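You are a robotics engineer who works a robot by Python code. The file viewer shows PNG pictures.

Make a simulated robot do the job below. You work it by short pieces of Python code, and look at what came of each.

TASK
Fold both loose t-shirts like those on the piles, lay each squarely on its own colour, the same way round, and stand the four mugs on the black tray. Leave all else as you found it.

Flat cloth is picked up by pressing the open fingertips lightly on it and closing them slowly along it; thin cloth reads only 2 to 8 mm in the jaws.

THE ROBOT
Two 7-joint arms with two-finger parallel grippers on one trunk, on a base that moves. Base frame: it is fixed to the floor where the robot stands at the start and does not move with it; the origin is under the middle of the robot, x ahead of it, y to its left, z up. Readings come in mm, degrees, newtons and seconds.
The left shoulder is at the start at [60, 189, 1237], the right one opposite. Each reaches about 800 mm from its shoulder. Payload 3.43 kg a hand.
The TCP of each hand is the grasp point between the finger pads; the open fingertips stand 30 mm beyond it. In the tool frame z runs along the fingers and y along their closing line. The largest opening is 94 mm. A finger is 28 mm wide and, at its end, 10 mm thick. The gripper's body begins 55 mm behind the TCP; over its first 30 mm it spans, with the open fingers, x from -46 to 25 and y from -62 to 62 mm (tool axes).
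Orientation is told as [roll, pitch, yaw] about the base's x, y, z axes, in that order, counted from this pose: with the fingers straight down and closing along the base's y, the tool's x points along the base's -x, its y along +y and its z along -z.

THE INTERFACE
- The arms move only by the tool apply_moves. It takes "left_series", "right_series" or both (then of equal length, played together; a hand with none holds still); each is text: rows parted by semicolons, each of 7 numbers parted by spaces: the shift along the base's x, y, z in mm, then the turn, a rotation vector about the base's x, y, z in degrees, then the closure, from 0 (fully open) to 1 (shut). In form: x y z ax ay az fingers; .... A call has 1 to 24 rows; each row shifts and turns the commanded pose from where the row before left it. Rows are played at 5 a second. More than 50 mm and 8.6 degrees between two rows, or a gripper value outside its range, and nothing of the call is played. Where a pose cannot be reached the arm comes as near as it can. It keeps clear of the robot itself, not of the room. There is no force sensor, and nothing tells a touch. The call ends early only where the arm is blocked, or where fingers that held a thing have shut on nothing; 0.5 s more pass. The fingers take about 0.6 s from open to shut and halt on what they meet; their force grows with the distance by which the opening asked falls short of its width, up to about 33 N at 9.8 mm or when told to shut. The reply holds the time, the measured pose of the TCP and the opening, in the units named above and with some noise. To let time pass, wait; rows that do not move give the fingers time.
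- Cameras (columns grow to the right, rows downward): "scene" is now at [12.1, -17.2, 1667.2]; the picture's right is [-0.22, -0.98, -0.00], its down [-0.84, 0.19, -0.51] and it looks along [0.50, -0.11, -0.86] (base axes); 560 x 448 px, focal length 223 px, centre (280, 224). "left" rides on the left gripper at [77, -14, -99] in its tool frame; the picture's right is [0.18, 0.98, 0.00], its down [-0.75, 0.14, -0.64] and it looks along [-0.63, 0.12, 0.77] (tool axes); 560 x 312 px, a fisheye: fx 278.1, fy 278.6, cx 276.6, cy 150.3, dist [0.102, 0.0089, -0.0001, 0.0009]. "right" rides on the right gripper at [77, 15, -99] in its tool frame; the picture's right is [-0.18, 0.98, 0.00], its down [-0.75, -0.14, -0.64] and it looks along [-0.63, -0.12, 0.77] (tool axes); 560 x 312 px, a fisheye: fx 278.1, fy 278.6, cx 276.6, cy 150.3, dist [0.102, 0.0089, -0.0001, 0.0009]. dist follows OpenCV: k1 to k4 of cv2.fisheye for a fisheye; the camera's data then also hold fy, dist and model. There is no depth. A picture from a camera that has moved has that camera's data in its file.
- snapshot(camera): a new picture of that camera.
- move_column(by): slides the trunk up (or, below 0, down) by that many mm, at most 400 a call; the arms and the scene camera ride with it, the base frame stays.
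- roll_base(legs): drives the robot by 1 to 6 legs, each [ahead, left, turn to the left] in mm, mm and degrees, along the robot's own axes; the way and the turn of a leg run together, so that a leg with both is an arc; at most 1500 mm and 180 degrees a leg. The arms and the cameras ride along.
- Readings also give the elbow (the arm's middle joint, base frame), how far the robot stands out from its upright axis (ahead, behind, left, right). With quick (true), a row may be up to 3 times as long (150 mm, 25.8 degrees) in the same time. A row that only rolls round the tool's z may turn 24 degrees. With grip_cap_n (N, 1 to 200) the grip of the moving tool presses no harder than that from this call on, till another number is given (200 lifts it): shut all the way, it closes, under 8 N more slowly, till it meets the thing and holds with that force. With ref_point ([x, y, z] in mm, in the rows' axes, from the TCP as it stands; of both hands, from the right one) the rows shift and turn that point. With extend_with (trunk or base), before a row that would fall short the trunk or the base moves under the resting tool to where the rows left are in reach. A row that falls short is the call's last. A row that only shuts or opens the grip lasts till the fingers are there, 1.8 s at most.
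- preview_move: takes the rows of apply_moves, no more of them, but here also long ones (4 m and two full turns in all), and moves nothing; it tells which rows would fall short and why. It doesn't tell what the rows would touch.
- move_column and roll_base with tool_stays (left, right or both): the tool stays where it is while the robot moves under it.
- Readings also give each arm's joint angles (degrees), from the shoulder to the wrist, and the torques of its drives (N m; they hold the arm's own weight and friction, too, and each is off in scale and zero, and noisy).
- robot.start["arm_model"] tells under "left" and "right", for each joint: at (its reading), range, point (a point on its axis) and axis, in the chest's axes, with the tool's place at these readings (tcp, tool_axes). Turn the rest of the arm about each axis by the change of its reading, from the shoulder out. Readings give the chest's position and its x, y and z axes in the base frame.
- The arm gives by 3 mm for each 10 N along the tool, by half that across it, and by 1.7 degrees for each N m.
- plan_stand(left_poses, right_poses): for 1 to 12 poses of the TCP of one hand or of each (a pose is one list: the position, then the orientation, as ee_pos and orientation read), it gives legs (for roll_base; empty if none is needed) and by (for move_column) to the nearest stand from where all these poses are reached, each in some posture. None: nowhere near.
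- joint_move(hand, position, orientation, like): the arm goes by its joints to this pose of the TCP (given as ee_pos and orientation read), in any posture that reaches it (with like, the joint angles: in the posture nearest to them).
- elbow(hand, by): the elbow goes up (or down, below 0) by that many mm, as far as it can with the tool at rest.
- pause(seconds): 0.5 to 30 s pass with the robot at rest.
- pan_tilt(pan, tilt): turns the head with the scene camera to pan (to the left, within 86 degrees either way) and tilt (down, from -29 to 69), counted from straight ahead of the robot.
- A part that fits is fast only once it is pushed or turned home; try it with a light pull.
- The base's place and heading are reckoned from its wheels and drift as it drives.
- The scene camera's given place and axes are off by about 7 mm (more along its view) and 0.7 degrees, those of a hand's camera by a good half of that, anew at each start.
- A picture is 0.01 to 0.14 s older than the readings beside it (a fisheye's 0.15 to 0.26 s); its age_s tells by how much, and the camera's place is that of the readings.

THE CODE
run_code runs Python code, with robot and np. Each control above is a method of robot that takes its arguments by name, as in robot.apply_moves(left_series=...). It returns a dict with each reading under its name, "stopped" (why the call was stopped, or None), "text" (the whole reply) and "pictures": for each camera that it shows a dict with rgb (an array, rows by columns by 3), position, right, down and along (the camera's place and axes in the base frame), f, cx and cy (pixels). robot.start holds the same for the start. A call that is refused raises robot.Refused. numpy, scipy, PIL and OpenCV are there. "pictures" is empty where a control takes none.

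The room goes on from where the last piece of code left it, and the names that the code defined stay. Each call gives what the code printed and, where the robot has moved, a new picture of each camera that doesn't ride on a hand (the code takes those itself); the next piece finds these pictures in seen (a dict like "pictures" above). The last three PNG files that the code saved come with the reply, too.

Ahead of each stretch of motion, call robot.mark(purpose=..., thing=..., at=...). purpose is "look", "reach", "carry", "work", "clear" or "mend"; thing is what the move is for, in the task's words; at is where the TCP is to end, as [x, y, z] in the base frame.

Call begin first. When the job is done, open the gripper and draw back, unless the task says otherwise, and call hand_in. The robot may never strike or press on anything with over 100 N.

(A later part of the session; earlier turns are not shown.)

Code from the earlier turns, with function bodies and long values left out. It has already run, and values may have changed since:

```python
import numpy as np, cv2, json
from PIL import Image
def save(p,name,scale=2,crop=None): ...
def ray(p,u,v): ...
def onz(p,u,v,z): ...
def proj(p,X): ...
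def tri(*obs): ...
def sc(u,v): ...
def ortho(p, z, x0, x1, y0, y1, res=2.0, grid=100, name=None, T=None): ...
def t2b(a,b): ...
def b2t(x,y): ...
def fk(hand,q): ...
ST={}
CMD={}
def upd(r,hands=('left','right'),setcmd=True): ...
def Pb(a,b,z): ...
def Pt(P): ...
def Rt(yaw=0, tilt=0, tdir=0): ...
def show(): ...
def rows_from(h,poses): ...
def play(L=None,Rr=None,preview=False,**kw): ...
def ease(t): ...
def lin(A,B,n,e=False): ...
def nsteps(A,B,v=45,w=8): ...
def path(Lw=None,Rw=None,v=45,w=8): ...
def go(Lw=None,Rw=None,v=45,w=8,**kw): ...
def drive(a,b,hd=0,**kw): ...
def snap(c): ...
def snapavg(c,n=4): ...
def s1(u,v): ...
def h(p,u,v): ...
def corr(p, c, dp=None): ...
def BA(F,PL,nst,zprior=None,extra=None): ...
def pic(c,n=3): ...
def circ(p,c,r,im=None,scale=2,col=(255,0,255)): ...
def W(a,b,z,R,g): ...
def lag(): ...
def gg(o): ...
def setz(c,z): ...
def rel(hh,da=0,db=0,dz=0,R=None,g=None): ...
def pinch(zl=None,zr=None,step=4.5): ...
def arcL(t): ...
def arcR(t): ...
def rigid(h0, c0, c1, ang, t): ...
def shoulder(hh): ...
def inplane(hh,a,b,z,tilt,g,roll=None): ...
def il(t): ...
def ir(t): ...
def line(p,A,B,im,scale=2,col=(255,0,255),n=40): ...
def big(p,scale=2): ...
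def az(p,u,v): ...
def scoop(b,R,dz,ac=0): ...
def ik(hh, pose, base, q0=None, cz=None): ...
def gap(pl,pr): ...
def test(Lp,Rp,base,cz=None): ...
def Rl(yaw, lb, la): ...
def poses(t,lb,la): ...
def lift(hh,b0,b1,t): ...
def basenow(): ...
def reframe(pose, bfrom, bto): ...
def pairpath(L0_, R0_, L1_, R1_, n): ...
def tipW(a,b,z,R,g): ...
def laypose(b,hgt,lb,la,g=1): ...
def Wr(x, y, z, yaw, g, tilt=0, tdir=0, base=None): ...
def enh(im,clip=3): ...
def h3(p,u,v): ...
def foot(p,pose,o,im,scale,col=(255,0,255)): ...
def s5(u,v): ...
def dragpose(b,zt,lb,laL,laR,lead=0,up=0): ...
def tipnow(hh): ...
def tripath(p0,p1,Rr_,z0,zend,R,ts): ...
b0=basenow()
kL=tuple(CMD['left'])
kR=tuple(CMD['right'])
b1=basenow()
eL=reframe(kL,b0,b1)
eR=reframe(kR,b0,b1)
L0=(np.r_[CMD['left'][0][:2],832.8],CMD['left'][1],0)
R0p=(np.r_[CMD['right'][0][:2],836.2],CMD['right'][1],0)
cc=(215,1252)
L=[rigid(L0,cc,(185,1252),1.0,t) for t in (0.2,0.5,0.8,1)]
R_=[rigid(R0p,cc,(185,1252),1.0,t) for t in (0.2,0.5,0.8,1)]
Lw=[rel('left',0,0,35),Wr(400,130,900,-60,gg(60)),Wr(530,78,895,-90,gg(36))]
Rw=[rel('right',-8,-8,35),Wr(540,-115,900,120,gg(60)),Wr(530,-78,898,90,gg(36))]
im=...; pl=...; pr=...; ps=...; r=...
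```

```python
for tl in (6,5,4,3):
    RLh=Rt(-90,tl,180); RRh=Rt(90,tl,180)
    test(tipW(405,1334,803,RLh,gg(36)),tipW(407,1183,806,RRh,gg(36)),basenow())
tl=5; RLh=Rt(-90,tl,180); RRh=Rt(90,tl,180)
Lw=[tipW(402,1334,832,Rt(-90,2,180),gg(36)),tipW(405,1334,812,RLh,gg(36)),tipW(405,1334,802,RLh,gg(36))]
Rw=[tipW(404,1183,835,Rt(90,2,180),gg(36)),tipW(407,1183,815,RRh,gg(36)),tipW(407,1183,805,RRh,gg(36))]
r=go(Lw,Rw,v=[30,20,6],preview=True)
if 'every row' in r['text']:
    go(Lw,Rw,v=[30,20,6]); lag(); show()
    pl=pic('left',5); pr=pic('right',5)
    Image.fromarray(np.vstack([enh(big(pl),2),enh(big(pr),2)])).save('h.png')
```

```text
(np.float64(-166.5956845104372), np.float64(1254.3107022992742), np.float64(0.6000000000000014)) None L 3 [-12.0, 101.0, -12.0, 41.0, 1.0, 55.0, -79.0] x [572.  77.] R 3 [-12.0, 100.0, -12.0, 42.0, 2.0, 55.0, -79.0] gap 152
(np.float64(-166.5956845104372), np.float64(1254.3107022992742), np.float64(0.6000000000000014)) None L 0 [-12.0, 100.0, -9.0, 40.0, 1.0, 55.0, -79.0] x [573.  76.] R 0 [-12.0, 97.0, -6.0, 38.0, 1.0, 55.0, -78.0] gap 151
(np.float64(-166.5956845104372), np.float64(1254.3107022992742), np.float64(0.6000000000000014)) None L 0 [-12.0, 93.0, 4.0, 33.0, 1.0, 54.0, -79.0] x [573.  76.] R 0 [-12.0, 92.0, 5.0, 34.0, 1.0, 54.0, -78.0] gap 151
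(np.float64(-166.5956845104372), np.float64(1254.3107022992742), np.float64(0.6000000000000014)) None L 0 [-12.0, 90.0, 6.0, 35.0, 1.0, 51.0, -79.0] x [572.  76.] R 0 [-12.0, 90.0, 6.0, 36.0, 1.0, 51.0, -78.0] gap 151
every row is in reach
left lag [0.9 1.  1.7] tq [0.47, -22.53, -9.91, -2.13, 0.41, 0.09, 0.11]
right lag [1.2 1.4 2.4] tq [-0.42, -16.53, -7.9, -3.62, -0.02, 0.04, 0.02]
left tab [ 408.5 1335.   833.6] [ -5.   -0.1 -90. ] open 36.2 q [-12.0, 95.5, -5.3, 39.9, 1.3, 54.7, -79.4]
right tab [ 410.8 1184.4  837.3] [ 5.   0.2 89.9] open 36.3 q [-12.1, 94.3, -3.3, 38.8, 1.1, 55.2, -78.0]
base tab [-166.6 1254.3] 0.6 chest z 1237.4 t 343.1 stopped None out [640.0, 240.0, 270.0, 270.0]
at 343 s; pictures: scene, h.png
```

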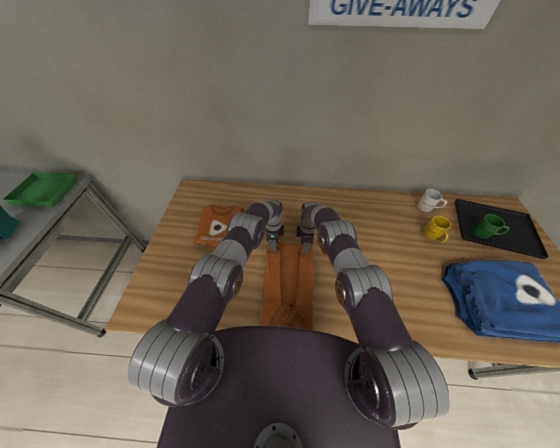

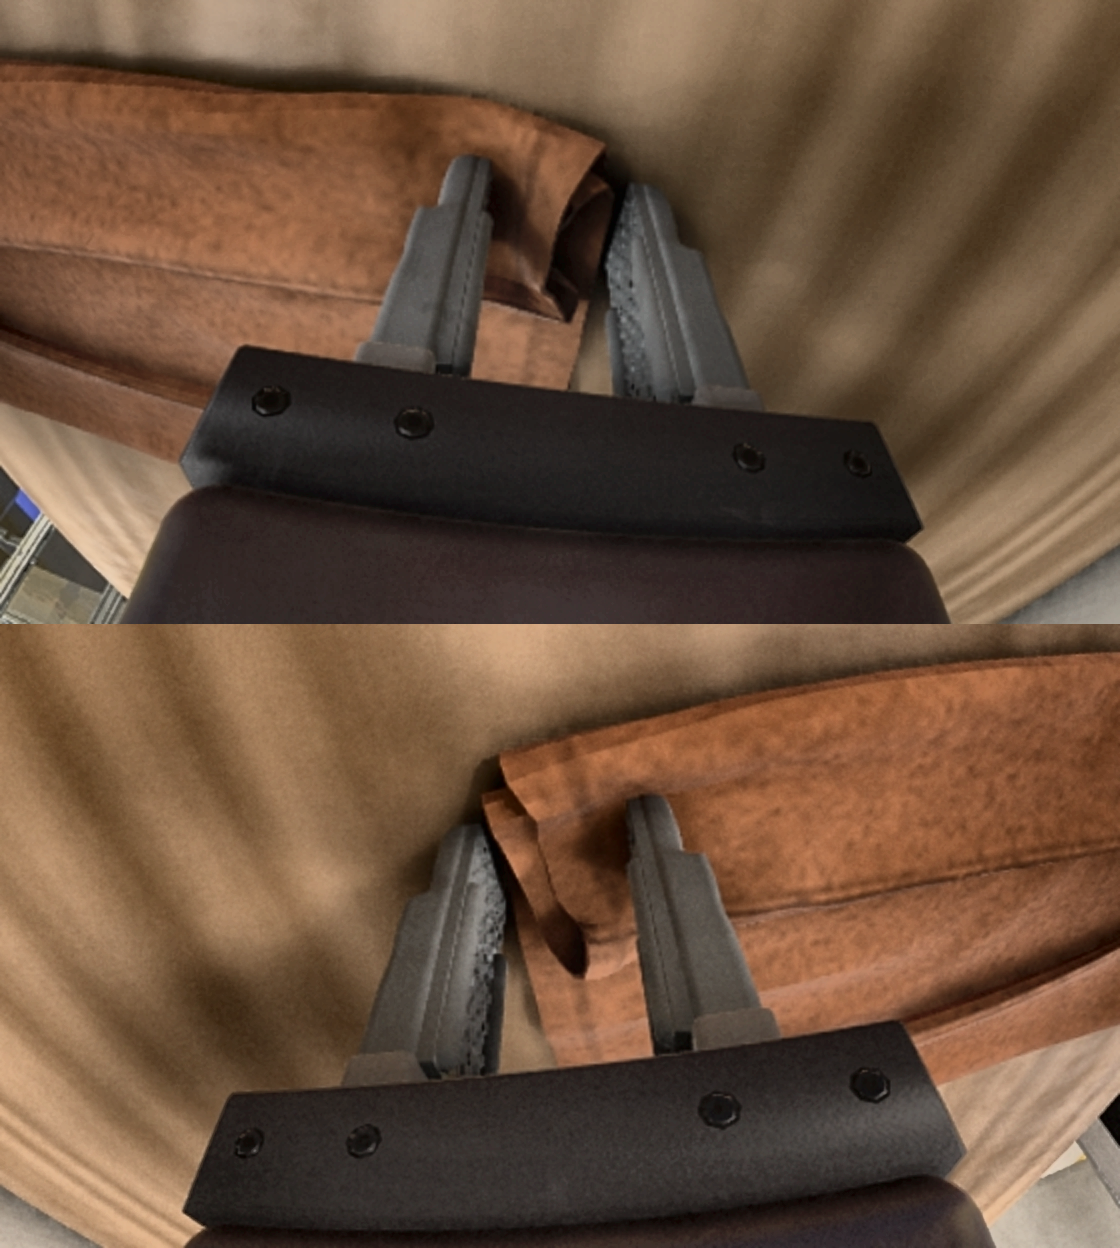

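```python
PS_D=pic('scene',12)
robot.mark(purpose='work',thing='orange t-shirt, pinch the hem corners',at=Pb(408,1334,832).round().tolist())
pinch(831.8,834.9,step=6)
show(); lag()
pl=pic('left',5); pr=pic('right',5)
Image.fromarray(np.vstack([enh(big(pl),2),enh(big(pr),2)])).save('h.png')
im=ortho(PS_D,835,300,700,1450,1750,0.4,20,None,T=t2b); Image.fromarray(enh(im,2)).save('s.png')
```

```text
left tab [ 409.  1335.1  834.5] [ -4.6  -0.2 -89.9] open 4.5 q [-11.9, 95.0, -5.0, 40.5, 1.4, 53.9, -79.4]
right tab [ 411.3 1184.5  838.4] [ 5.2 -0.1 89.9] open 4.5 q [-11.9, 94.6, -3.6, 38.1, 1.4, 55.8, -78.3]
base tab [-166.6 1254.2] 0.6 chest z 1237.3 t 346.9 stopped None out [640.0, 250.0, 270.0, 270.0]
left lag [1.4 1.1 2.7] tq [0.76, -20.68, -8.25, -1.04, 0.11, 0.13, 0.14]
right lag [1.7 1.5 3.5] tq [0.11, -15.43, -6.7, -3.06, -0.08, -0.27, 0.05]
at 347 s; pictures: scene, h.png, s.png
```

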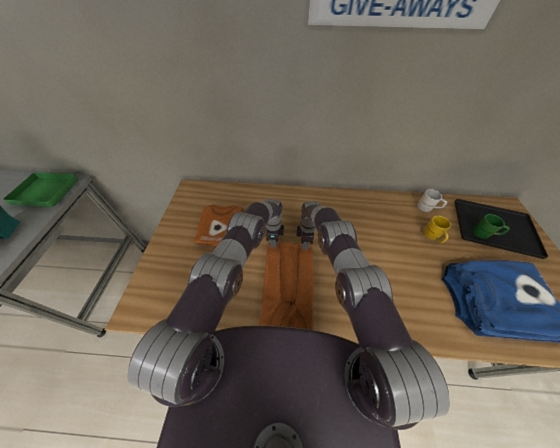

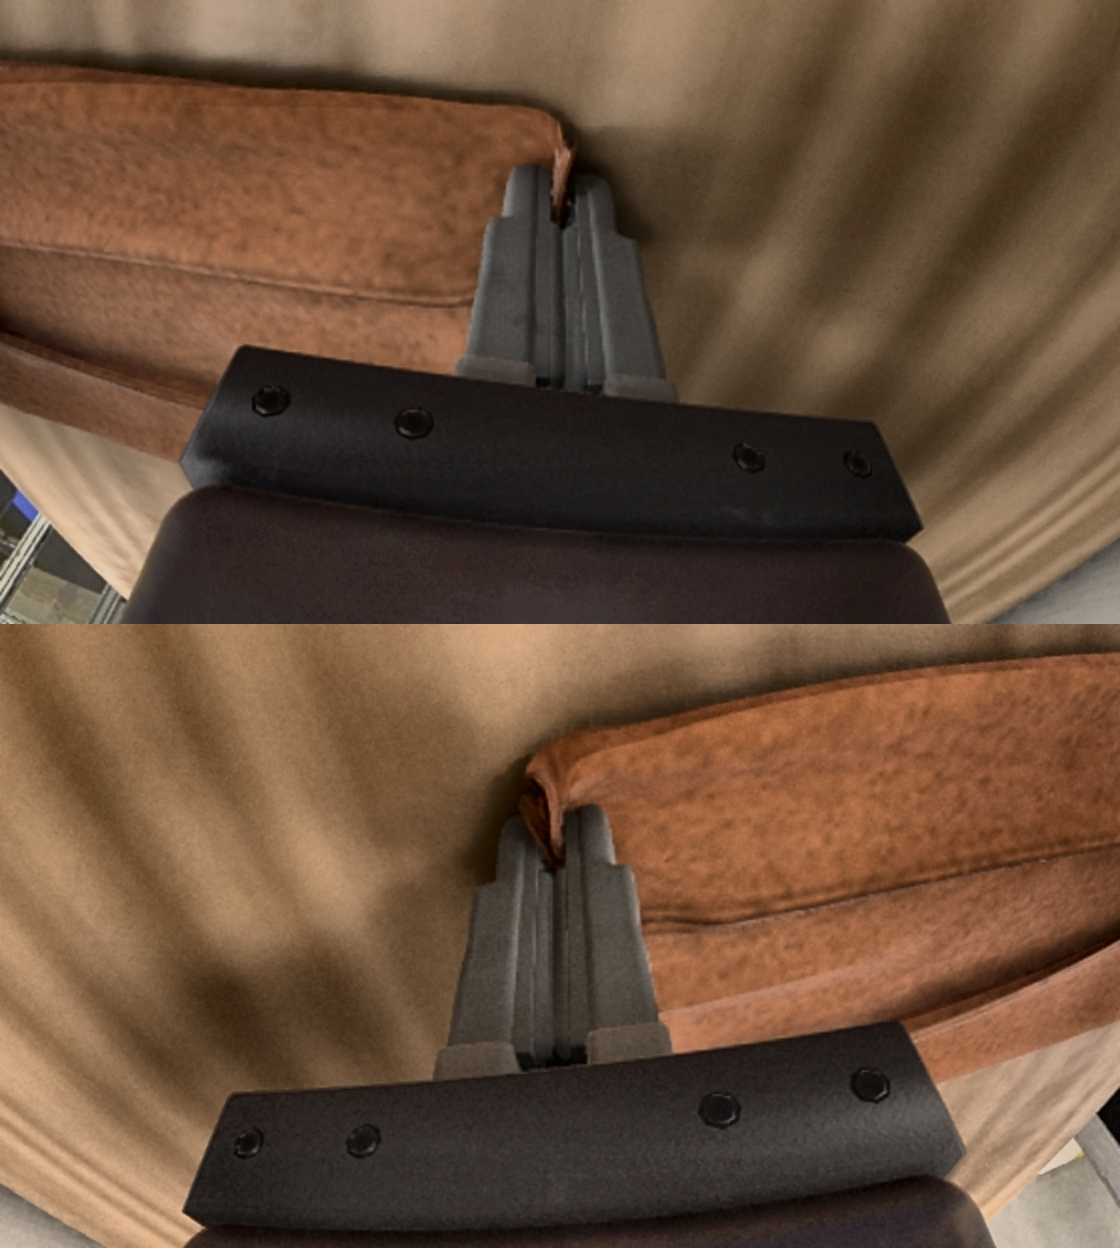

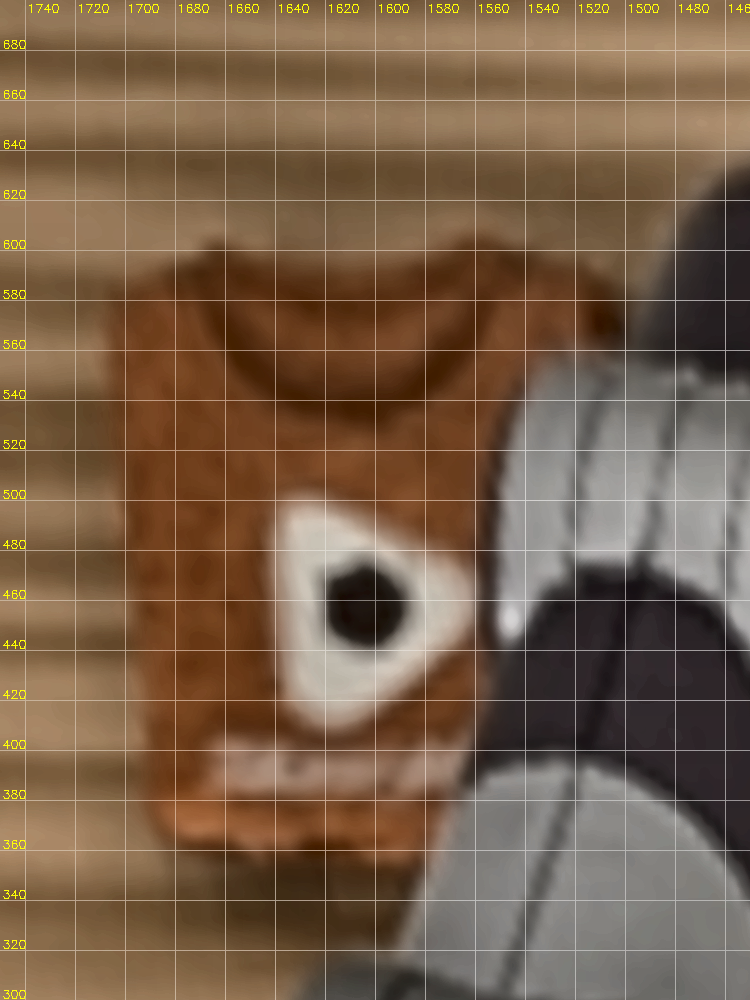

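```python
ps=pic('scene',12)
i1=ortho(PS_D,812,-40,460,1130,1380,0.6,20,None,T=t2b); i2=ortho(ps,812,-40,460,1130,1380,0.6,20,None,T=t2b)
Image.fromarray(np.hstack([enh(i1,3),enh(i2,3)])).save('o.png')
im=ortho(ps,802,-100,200,300,2000,1.5,100,None,T=t2b); Image.fromarray(im).save('s.png')
for bs in [(-167,1254,0.6),(-260,1254,0.6),(-330,1254,0.6),(-360,1254,0.6)]:
    print(bs)
    for a_,z_,tl in [(300,940,0),(205,1030,10),(205,1030,20),(110,945,0),(12,850,0)]:
        test(W(a_,1334,z_,Rt(-90,tl,0),1),W(a_,1183,z_+3,Rt(90,tl,0),1),bs)
```

```text
(-167, 1254, 0.6)
(-167, 1254, 0.6) None L 0 [-15.0, 41.0, 32.0, 79.0, -0.0, 28.0, -75.0] x [466.  78.] R 0 [-16.0, 41.0, 32.0, 79.0, 0.0, 28.0, -74.0] gap 151
(-167, 1254, 0.6) None L 0 [-22.0, 7.0, 43.0, 107.0, -16.0, 13.0, -54.0] x [371.  79.] R 0 [-23.0, 7.0, 43.0, 107.0, -16.0, 14.0, -51.0] gap 151
(-167, 1254, 0.6) None L 0 [-24.0, -18.0, 77.0, 92.0, -37.0, 13.0, -32.0] x [371.  79.] R 0 [-26.0, -18.0, 76.0, 92.0, -37.0, 14.0, -29.0] gap 151
(-167, 1254, 0.6) None L 0 [-27.0, 18.0, 49.0, 113.0, -2.0, 0.0, -62.0] x [276.  80.] R 0 [-28.0, 17.0, 50.0, 112.0, 4.0, 1.0, -65.0] gap 151
(-167, 1254, 0.6) None L 0 [-42.0, 34.0, 63.0, 107.0, -0.0, -24.0, -48.0] x [178.  81.] R 0 [-45.0, 33.0, 62.0, 108.0, -0.0, -23.0, -44.0] gap 45
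(-260, 1254, 0.6)
(-260, 1254, 0.6) None L 0 [-13.0, 60.0, 19.0, 57.0, -0.0, 44.0, -78.0] x [559.  77.] R 0 [-13.0, 59.0, 20.0, 57.0, 0.0, 44.0, -77.0] gap 151
(-260, 1254, 0.6) None L 0 [-17.0, 23.0, 33.0, 92.0, -7.0, 23.0, -67.0] x [464.  78.] R 0 [-17.0, 23.0, 33.0, 92.0, -8.0, 23.0, -65.0] gap 151
(-260, 1254, 0.6) None L 0 [-18.0, 9.0, 54.0, 85.0, -26.0, 14.0, -48.0] x [464.  78.] R 0 [-19.0, 9.0, 54.0, 85.0, -27.0, 14.0, -45.0] gap 151
(-260, 1254, 0.6) None L 0 [-20.0, 28.0, 40.0, 98.0, -0.0, 13.0, -71.0] x [369.  79.] R 0 [-20.0, 27.0, 40.0, 99.0, 0.0, 14.0, -69.0] gap 151
(-260, 1254, 0.6) None L 0 [-27.0, 37.0, 54.0, 99.0, 0.0, -10.0, -63.0] x [271.  80.] R 0 [-29.0, 36.0, 54.0, 99.0, -1.0, -10.0, -60.0] gap 121
(-330, 1254, 0.6)
(-330, 1254, 0.6) None L 11 [-11.0, 86.0, -12.0, 49.0, -0.0, 55.0, -79.0] x [624.  77.] R 10 [-11.0, 85.0, -12.0, 50.0, 0.0, 55.0, -78.0] gap 153
(-330, 1254, 0.6) None L 0 [-14.0, 35.0, 27.0, 76.0, -5.0, 32.0, -73.0] x [534.  77.] R 0 [-15.0, 35.0, 27.0, 76.0, -5.0, 32.0, -71.0] gap 151
(-330, 1254, 0.6) None L 0 [-15.0, 28.0, 36.0, 80.0, -17.0, 18.0, -60.0] x [534.  77.] R 0 [-16.0, 27.0, 36.0, 80.0, -17.0, 19.0, -58.0] gap 151
(-330, 1254, 0.6) None L 0 [-16.0, 37.0, 35.0, 85.0, -0.0, 24.0, -74.0] x [439.  78.] R 0 [-17.0, 36.0, 35.0, 85.0, 0.0, 24.0, -73.0] gap 151
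(-330, 1254, 0.6) None L 0 [-21.0, 41.0, 48.0, 90.0, -1.0, 1.0, -68.0] x [341.  79.] R 0 [-22.0, 40.0, 49.0, 89.0, 3.0, 2.0, -70.0] gap 151
(-360, 1254, 0.6)
(-360, 1254, 0.6) None L 26 [-11.0, 89.0, -12.0, 42.0, -0.0, 55.0, -80.0] x [645.  78.] R 25 [-11.0, 88.0, -12.0, 43.0, 0.0, 55.0, -79.0] gap 156
(-360, 1254, 0.6) None L 0 [-14.0, 42.0, 23.0, 69.0, -4.0, 37.0, -74.0] x [564.  77.] R 0 [-14.0, 41.0, 23.0, 69.0, -4.0, 37.0, -73.0] gap 151
(-360, 1254, 0.6) None L 0 [-14.0, 34.0, 31.0, 75.0, -13.0, 22.0, -65.0] x [564.  77.] R 0 [-15.0, 34.0, 31.0, 75.0, -14.0, 22.0, -63.0] gap 151
(-360, 1254, 0.6) None L 0 [-15.0, 41.0, 32.0, 79.0, -0.0, 29.0, -75.0] x [469.  78.] R 0 [-16.0, 41.0, 32.0, 79.0, 0.0, 29.0, -74.0] gap 151
(-360, 1254, 0.6) None L 0 [-20.0, 44.0, 44.0, 86.0, -0.0, 6.0, -71.0] x [371.  79.] R 0 [-20.0, 44.0, 44.0, 86.0, 1.0, 6.0, -70.0] gap 151
at 347 s; pictures: o.png, s.png
```

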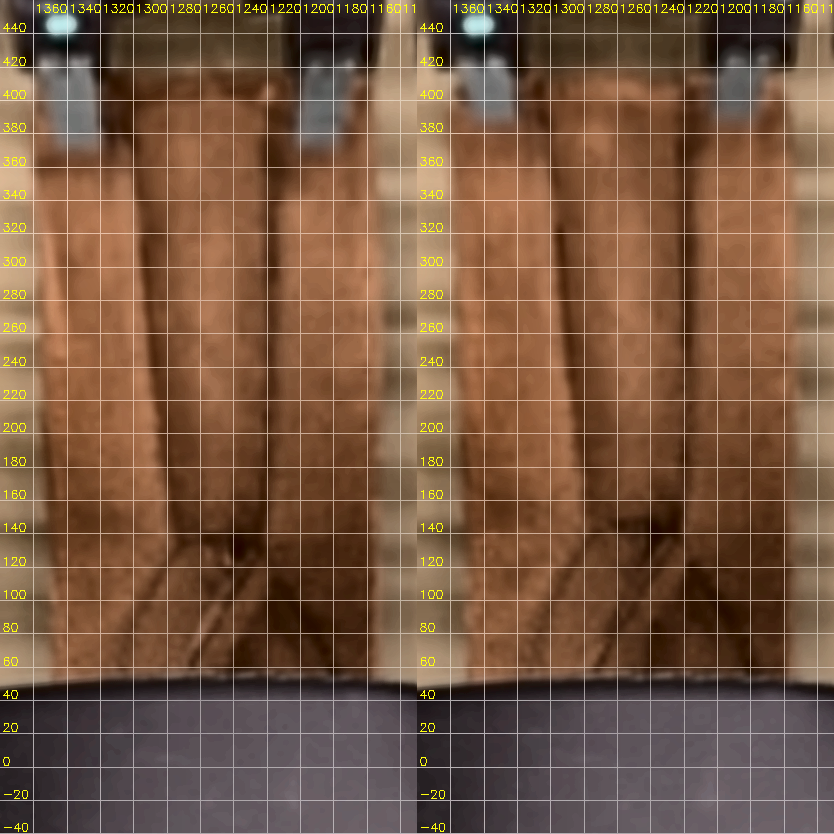

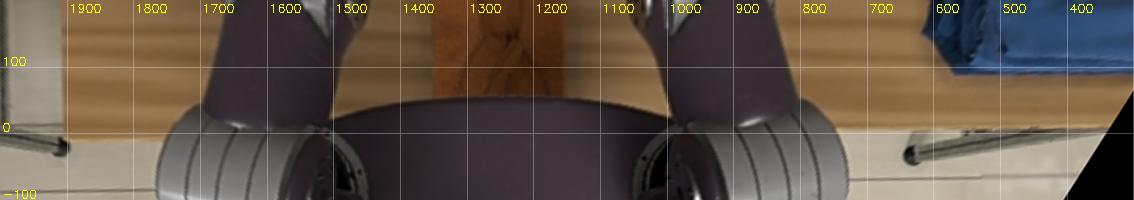

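```python
robot.mark(purpose='work',thing='orange t-shirt, fold the hem onto the shoulders',at=Pb(-20,1334,845).round().tolist())
def pr_(a,z,tl,bl=1334.5,br=1183.5,g=1):
    td=0 if tl>=0 else 180
    return tipW(a,bl,z,Rt(-90,abs(tl),td),g),tipW(a,br,z+3.5,Rt(90,abs(tl),td),g)
pts=[(403,806,-4),(396,806.5,-3),(388,807,-2),(378,817,0),(360,840,0),(335,868,0),(305,899,2),(275,929,4),(245,957,6),(218,980,8),(196,992,10)]
L=[pr_(*p)[0] for p in pts]; R_=[pr_(*p)[1] for p in pts]
r=play(L,R_,preview=True)
if 'every row' in r['text']:
    play(L,R_); print(ST['left_opening'],ST['right_opening'])
    kL=list(CMD['left']); kR=list(CMD['right'])
    r=drive(-370,1256,0.6,tool_stays='both'); show()
    pl=pic('left',5); pr=pic('right',5); ps=pic('scene',12)
    Image.fromarray(np.vstack([enh(big(pl),2),enh(big(pr),2)])).save('h.png')
    im=ortho(ps,802,-100,350,1050,1450,0.5,20,None,T=t2b); Image.fromarray(enh(im,2)).save('s.png')
```

```text
every row is in reach
4.3 4.2
left tab [ 184.8 1336.4 1021.9] [ 10.    0.1 -89.8] open 4.3 q [-13.9, 49.8, 6.2, 82.1, -4.6, 32.1, -73.0]
right tab [ 185.5 1185.  1025.9] [-9.8 -0.1 90.2] open 4.2 q [-13.5, 50.4, 3.5, 84.2, -4.3, 32.4, -72.5]
base tab [-379.1 1252.2] 0.9 chest z 1240.6 t 355.3 stopped None out [600.0, 250.0, 270.0, 270.0]
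at 355 s; pictures: scene, h.png, s.png
```

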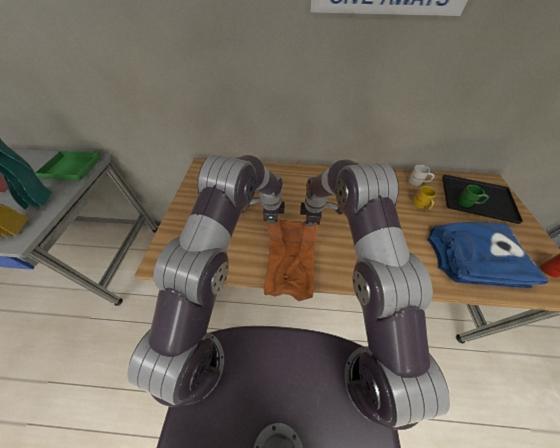

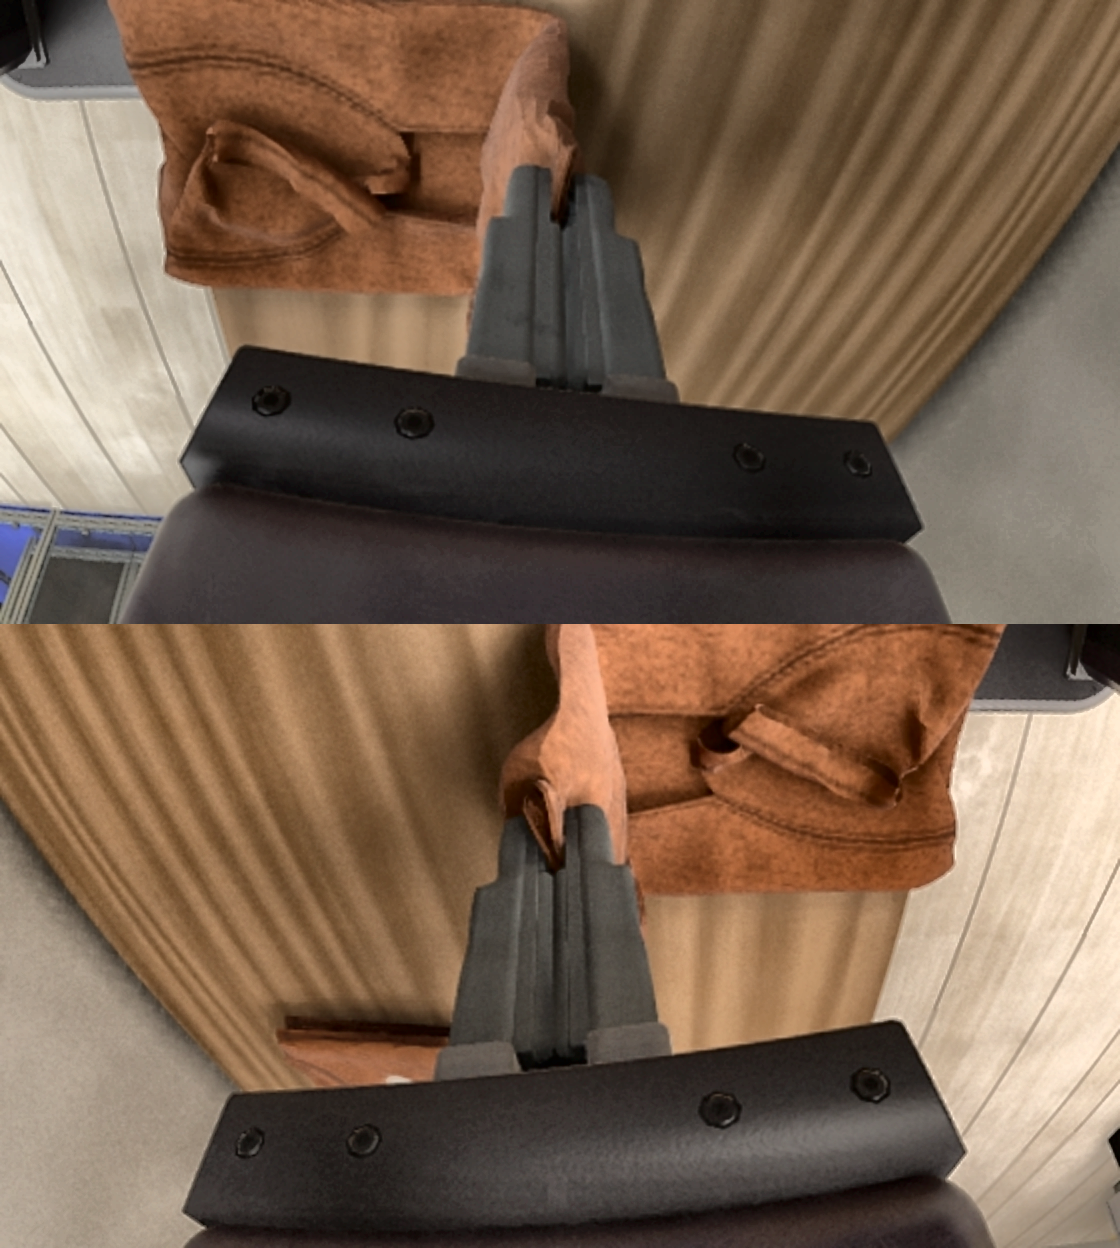

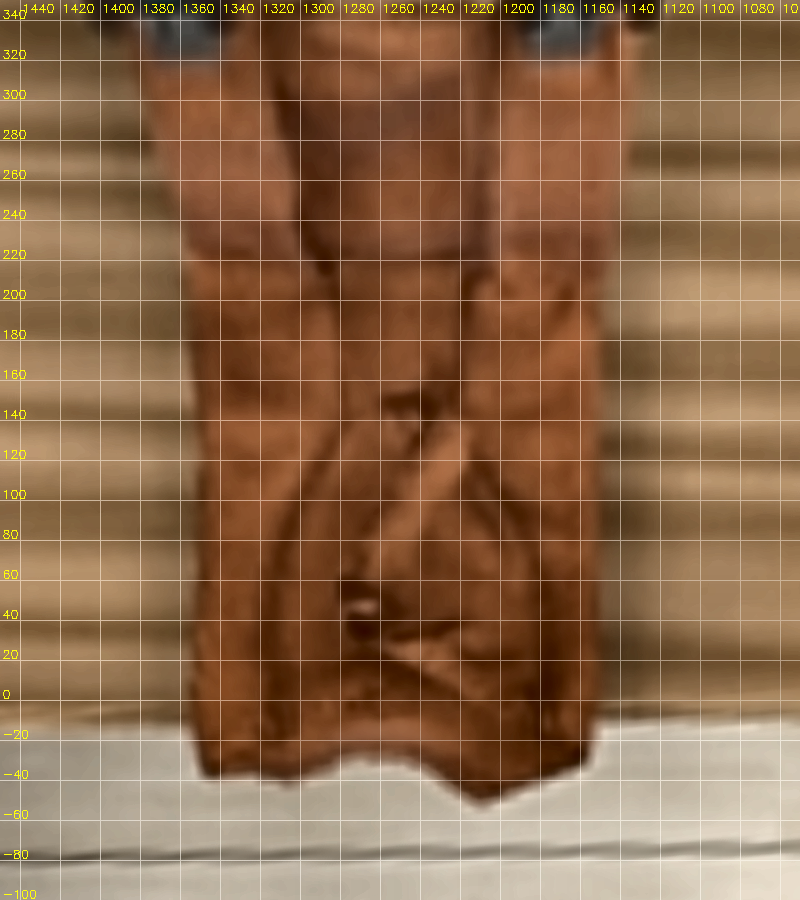

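```python
def so(p,a,b,z=802): 
    u,v=proj(p,Pb(a,b,z)); return (p,u,v)
X,e=tri(h(pr,952,244),so(ps,-38,1348)); print('left corner',Pt(X).round(1),e)
X,e=tri(h(pl,166,272),so(ps,-32,1157)); print('right corner',Pt(X).round(1),e)
X,e=tri(h(pl,162,205),so(ps,-53,1210)); print('right neck tip',Pt(X).round(1),e)
i1=ortho(pl,800.5,-80,240,1050,1400,0.6,20,None,T=t2b); i2=ortho(pr,804,-80,240,1130,1480,0.6,20,None,T=t2b)
Image.fromarray(np.hstack([enh(i1,2),enh(i2,2)])).save('o.png')
# pile height from the right camera (side view) and the scene
save(enh(pr['rgb'],3),'h.png',8,crop=(125,180,240,245))
```

```text
left corner [ -35.1 1348.3  793. ] [0.7, 0.7]
right corner [ -28.5 1154.5  796.8] [2.4, 2.4]
right neck tip [ -35.9 1200.4  769.3] [9.5, 9.5]
at 355 s; pictures: o.png, h.png
```

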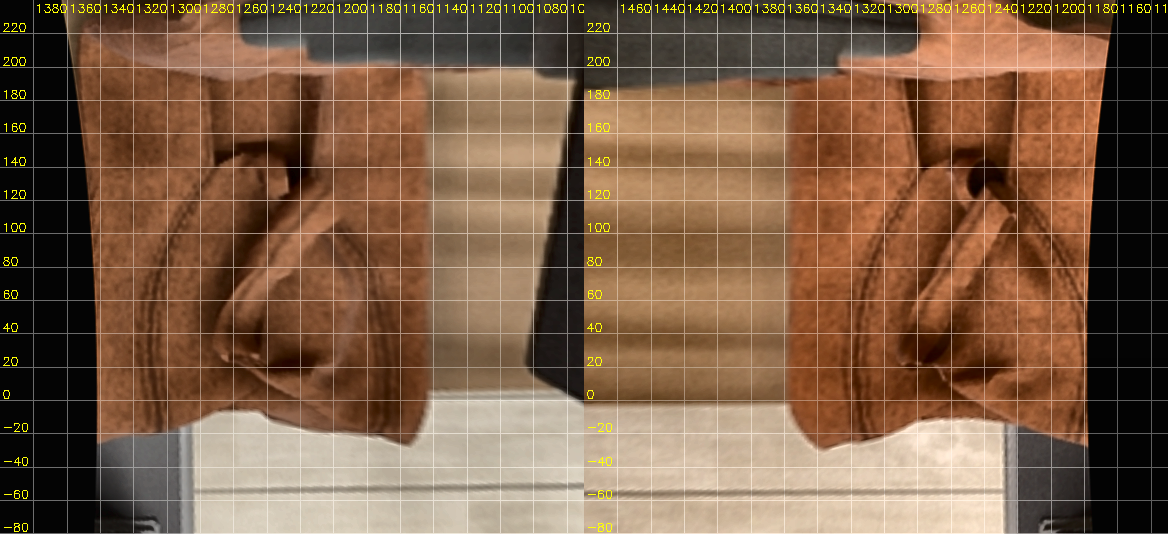

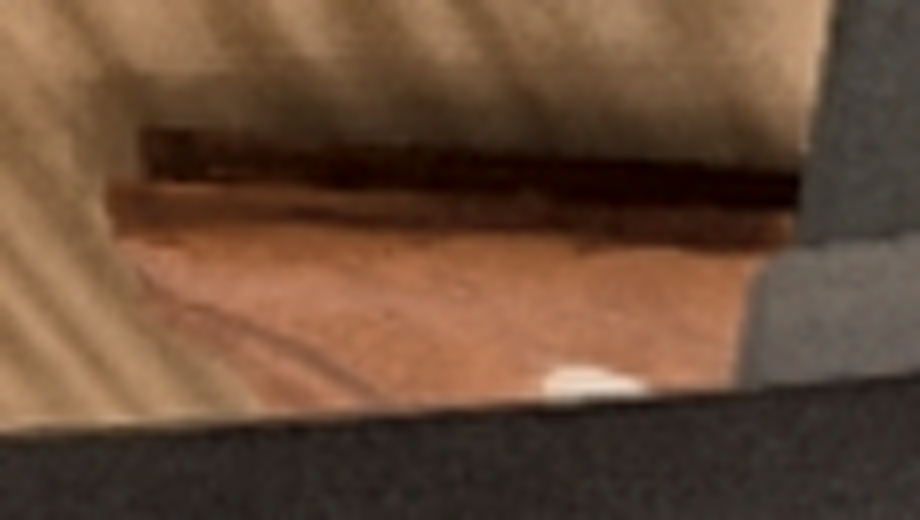

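```python
def inp(hh,a,b,z,tilt,g,base=None,roll=None):
    # fingertip place (a,b,z); hand in the vertical plane through the shoulder
    bs=base or basenow(); t=np.radians(bs[2]); sy=190 if hh=='left' else -187.7
    sa=bs[0]+58.4*np.cos(t)-sy*np.sin(t); sb=bs[1]+58.4*np.sin(t)+sy*np.cos(t)
    az=np.degrees(np.arctan2(b-sb,a-sa))
    if roll is None: roll=-90 if hh=='left' else 90
    return tipW(a,b,z,Rt(az+roll,tilt,az),g)
bN=basenow(); bF=(-585,1256,1.2)
for a_,z_,tl in [(150,965,16),(105,922,24),(60,880,30)]:
    test(inp('left',a_,1333,z_,tl,1),inp('right',a_+3,1182,z_+3.5,tl,1),bN)
for a_,z_,tl in [(60,880,30),(60,880,36),(25,846,55),(-6,822,78),(-42,820,80),(-42,795,84),(-7,795,84)]:
    test(inp('left',a_,1333,z_,tl,1,bF),inp('right',a_+3,1182,z_+3.5,tl,1,bF),bF)
```

```text
(np.float64(-379.1452739215449), np.float64(1252.243810630724), np.float64(0.9000000000000021)) None L 0 [-14.0, 34.0, 33.0, 81.0, 0.0, 16.0, -90.0] x [521.  77.] R 0 [-13.0, 34.0, 33.0, 82.0, -0.0, 16.0, -90.0] gap 155
(np.float64(-379.1452739215449), np.float64(1252.243810630724), np.float64(0.9000000000000021)) None L 0 [-15.0, 30.0, 44.0, 91.0, -1.0, -9.0, -90.0] x [472.  79.] R 0 [-15.0, 30.0, 44.0, 91.0, 1.0, -9.0, -90.0] gap 157
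(np.float64(-379.1452739215449), np.float64(1252.243810630724), np.float64(0.9000000000000021)) None L 0 [-16.0, 31.0, 54.0, 94.0, -0.0, -30.0, -90.0] x [424.  81.] R 0 [-17.0, 31.0, 54.0, 94.0, 0.0, -29.0, -90.0] gap 160
(-585, 1256, 1.2) None L 0 [-12.0, 62.0, 27.0, 56.0, 1.0, 5.0, -91.0] x [630.  69.] R 0 [-10.0, 60.0, 28.0, 58.0, -1.0, 4.0, -88.0] gap 157
(-585, 1256, 1.2) None L 0 [-12.0, 59.0, 31.0, 59.0, -1.0, -6.0, -89.0] x [628.  70.] R 0 [-10.0, 58.0, 32.0, 60.0, 1.0, -6.0, -91.0] gap 158
(-585, 1256, 1.2) None L 0 [-12.0, 61.0, 46.0, 61.0, -0.0, -43.0, -90.0] x [586.  72.] R 0 [-11.0, 60.0, 47.0, 62.0, 0.0, -43.0, -90.0] gap 161
(-585, 1256, 1.2) None L 0 [-13.0, 80.0, 50.0, 47.0, -0.0, -75.0, -90.0] x [550.  74.] R 0 [-12.0, 79.0, 51.0, 48.0, 1.0, -76.0, -90.0] gap 164
(-585, 1256, 1.2) None L 0 [-14.0, 80.0, 55.0, 48.0, -0.0, -82.0, -90.0] x [514.  75.] R 0 [-13.0, 79.0, 56.0, 49.0, 1.0, -83.0, -90.0] gap 164
(-585, 1256, 1.2) None L 0 [-14.0, 92.0, 48.0, 40.0, -1.0, -85.0, -90.0] x [514.  76.] R 0 [-13.0, 91.0, 49.0, 41.0, 1.0, -85.0, -90.0] gap 165
(-585, 1256, 1.2) None L 0 [-13.0, 96.0, 42.0, 38.0, -0.0, -79.0, -90.0] x [549.  74.] R 0 [-12.0, 94.0, 43.0, 39.0, 1.0, -80.0, -90.0] gap 164
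at 355 s; pictures: none, as the robot has not moved
```

```python
robot.mark(purpose='work',thing='orange t-shirt, fold the hem onto the shoulders',at=Pb(-35,1339,828).round().tolist())
def pp(a_,z_,tl,g=1,da=6): return inp('left',a_,1332.5,z_,tl,g),inp('right',a_+da,1181.5,z_+3.5,tl,g)
ws=[pp(150,962,16,da=2),pp(105,920,24,da=4),pp(60,879,32,da=5)]
r=go([w_[0] for w_ in ws],[w_[1] for w_ in ws],v=32,preview=True)
if 'every row' in r['text']:
    go([w_[0] for w_ in ws],[w_[1] for w_ in ws],v=32)
    r=drive(-570,1256,1.2,tool_stays='both'); show()
    print(tipnow('left').round(1),tipnow('right').round(1))
    pl=pic('left',5); pr=pic('right',5); ps=pic('scene',12)
    Image.fromarray(np.vstack([enh(big(pl),2),enh(big(pr),2)])).save('h.png')
    im=ortho(ps,802,-100,350,1050,1450,0.5,20,None,T=t2b); Image.fromarray(enh(im,2)).save('s.png')
```

```text
every row is in reach
left tab [  44.5 1336.9  904.6] [  31.8    0.  -105.8] open 4.3 q [-11.3, 66.3, 10.1, 77.6, -26.4, -6.6, -68.5]
right tab [  49.7 1175.7  908.1] [-3.200e+01 -1.000e-01  1.071e+02] open 4.0 q [-8.2, 66.8, 7.2, 80.8, -31.7, -7.9, -65.1]
base tab [-567.9 1257. ] 1.1 chest z 1240.5 t 361.8 stopped None out [640.0, 250.0, 270.0, 260.0]
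[  59.7 1332.6  879.1] [  64.8 1180.4  882.7]
at 362 s; pictures: scene, h.png, s.png
```

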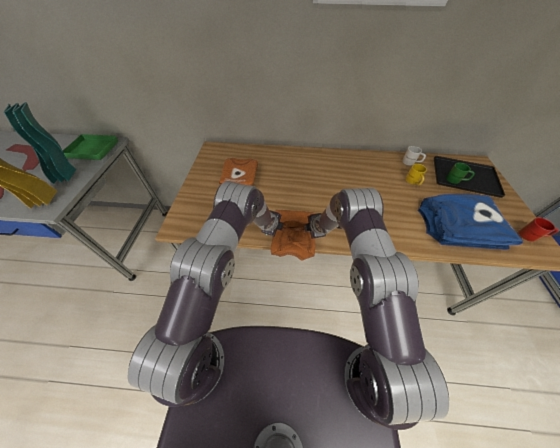

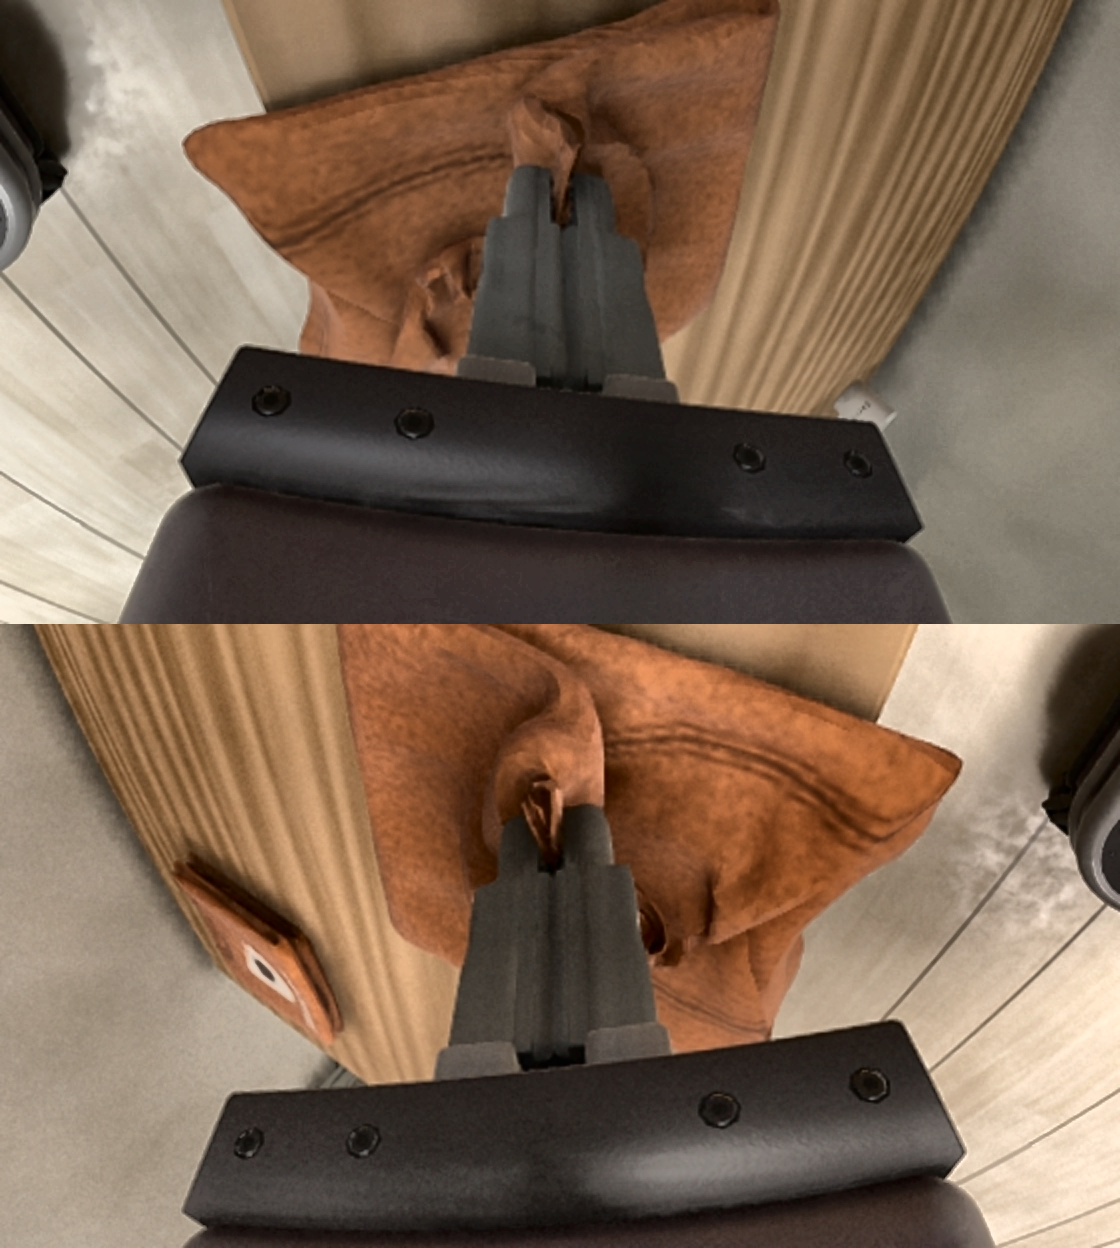

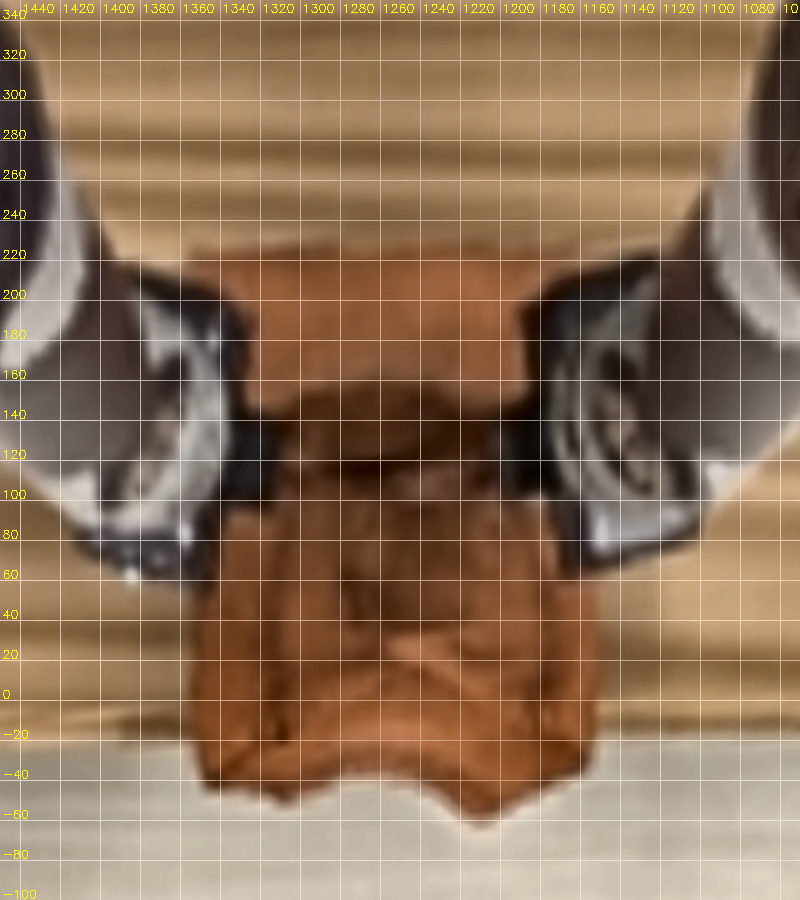

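```python
X,e=tri(h(pl,184,146),so(ps,-44,1346)); print('left corner',Pt(X).round(1),e)
X,e=tri(h(pr,962,138),so(ps,-35,1156)); print('right corner',Pt(X).round(1),e)
i1=ortho(pl,800.5,-80,240,1200,1450,0.5,20,None,T=t2b); i2=ortho(pr,804,-80,240,1080,1330,0.5,20,None,T=t2b)
Image.fromarray(np.hstack([enh(i1,2),enh(i2,2)])).save('o.png')
PS_E=ps; PR_E=pr
# pile: black dot of the print
save(ps,'s.png',10,crop=(205,145,275,200))
X,e=tri(h(pr,263,970-624),(ps,238.3,173.5)); print('dot',Pt(X).round(1),e)
```

```text
left corner [ -31.5 1346.4  782.5] [2.0, 2.0]
right corner [ -32.4 1154.9  796.9] [0.6, 0.6]
dot [ 449.5 1595.1  837.3] [3.3, 3.3]
at 362 s; pictures: o.png, s.png
```

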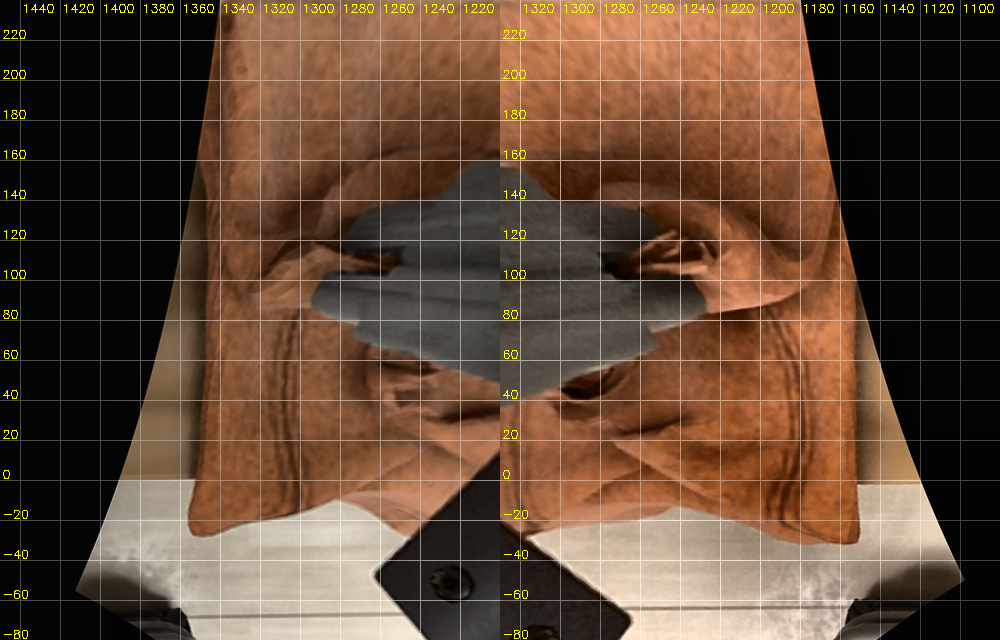

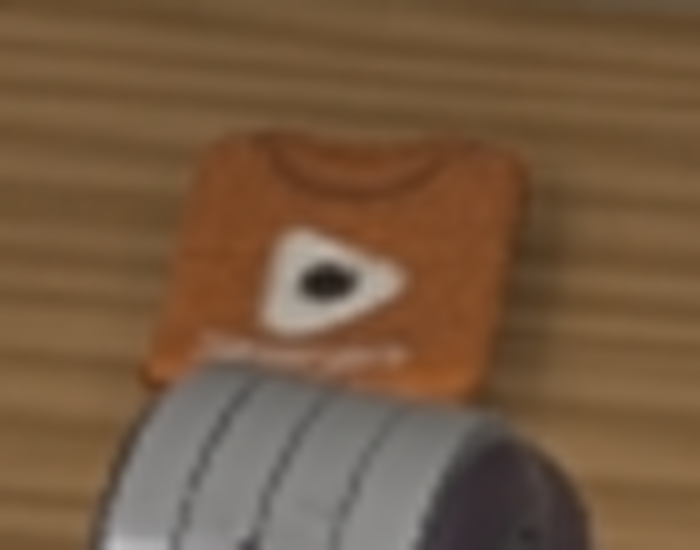

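```python
ws=[pp(40,860,44,da=4),pp(20,843,58,da=3),pp(4,830,70,da=2),pp(-7,822,80,da=1)]
r=go([w_[0] for w_ in ws],[w_[1] for w_ in ws],v=25,w=7,preview=True)
if 'every row' in r['text']:
    go([w_[0] for w_ in ws],[w_[1] for w_ in ws],v=25,w=7); show(); lag()
    pl=pic('left',5); pr=pic('right',5); ps=pic('scene',12)
    Image.fromarray(np.vstack([enh(big(pl),2),enh(big(pr),2)])).save('h.png')
    im=ortho(ps,815,-100,350,1050,1450,0.5,20,None,T=t2b); Image.fromarray(enh(im,2)).save('s.png')
```

```text
every row is in reach
left tab [ -36.1 1338.7  826.7] [  80.     0.  -102.8] open 4.2 q [-14.1, 84.0, 41.0, 58.8, 0.2, -83.9, -90.0]
right tab [ -35.  1175.4  830.4] [-79.8   0.2 102.6] open 3.8 q [-11.7, 83.4, 40.3, 62.1, 0.3, -85.7, -90.2]
base tab [-567.8 1256.9] 1.1 chest z 1238.3 t 364.2 stopped None out [570.0, 250.0, 270.0, 270.0]
left lag [-0.3 -0.4 -0.5] tq [0.94, -20.79, -6.83, 0.06, 0.32, -0.8, 0.11]
right lag [-0.2  0.3 -0.3] tq [-0.1, -15.6, -4.96, -1.34, -0.03, -1.17, 0.05]
at 364 s; pictures: scene, h.png, s.png
```

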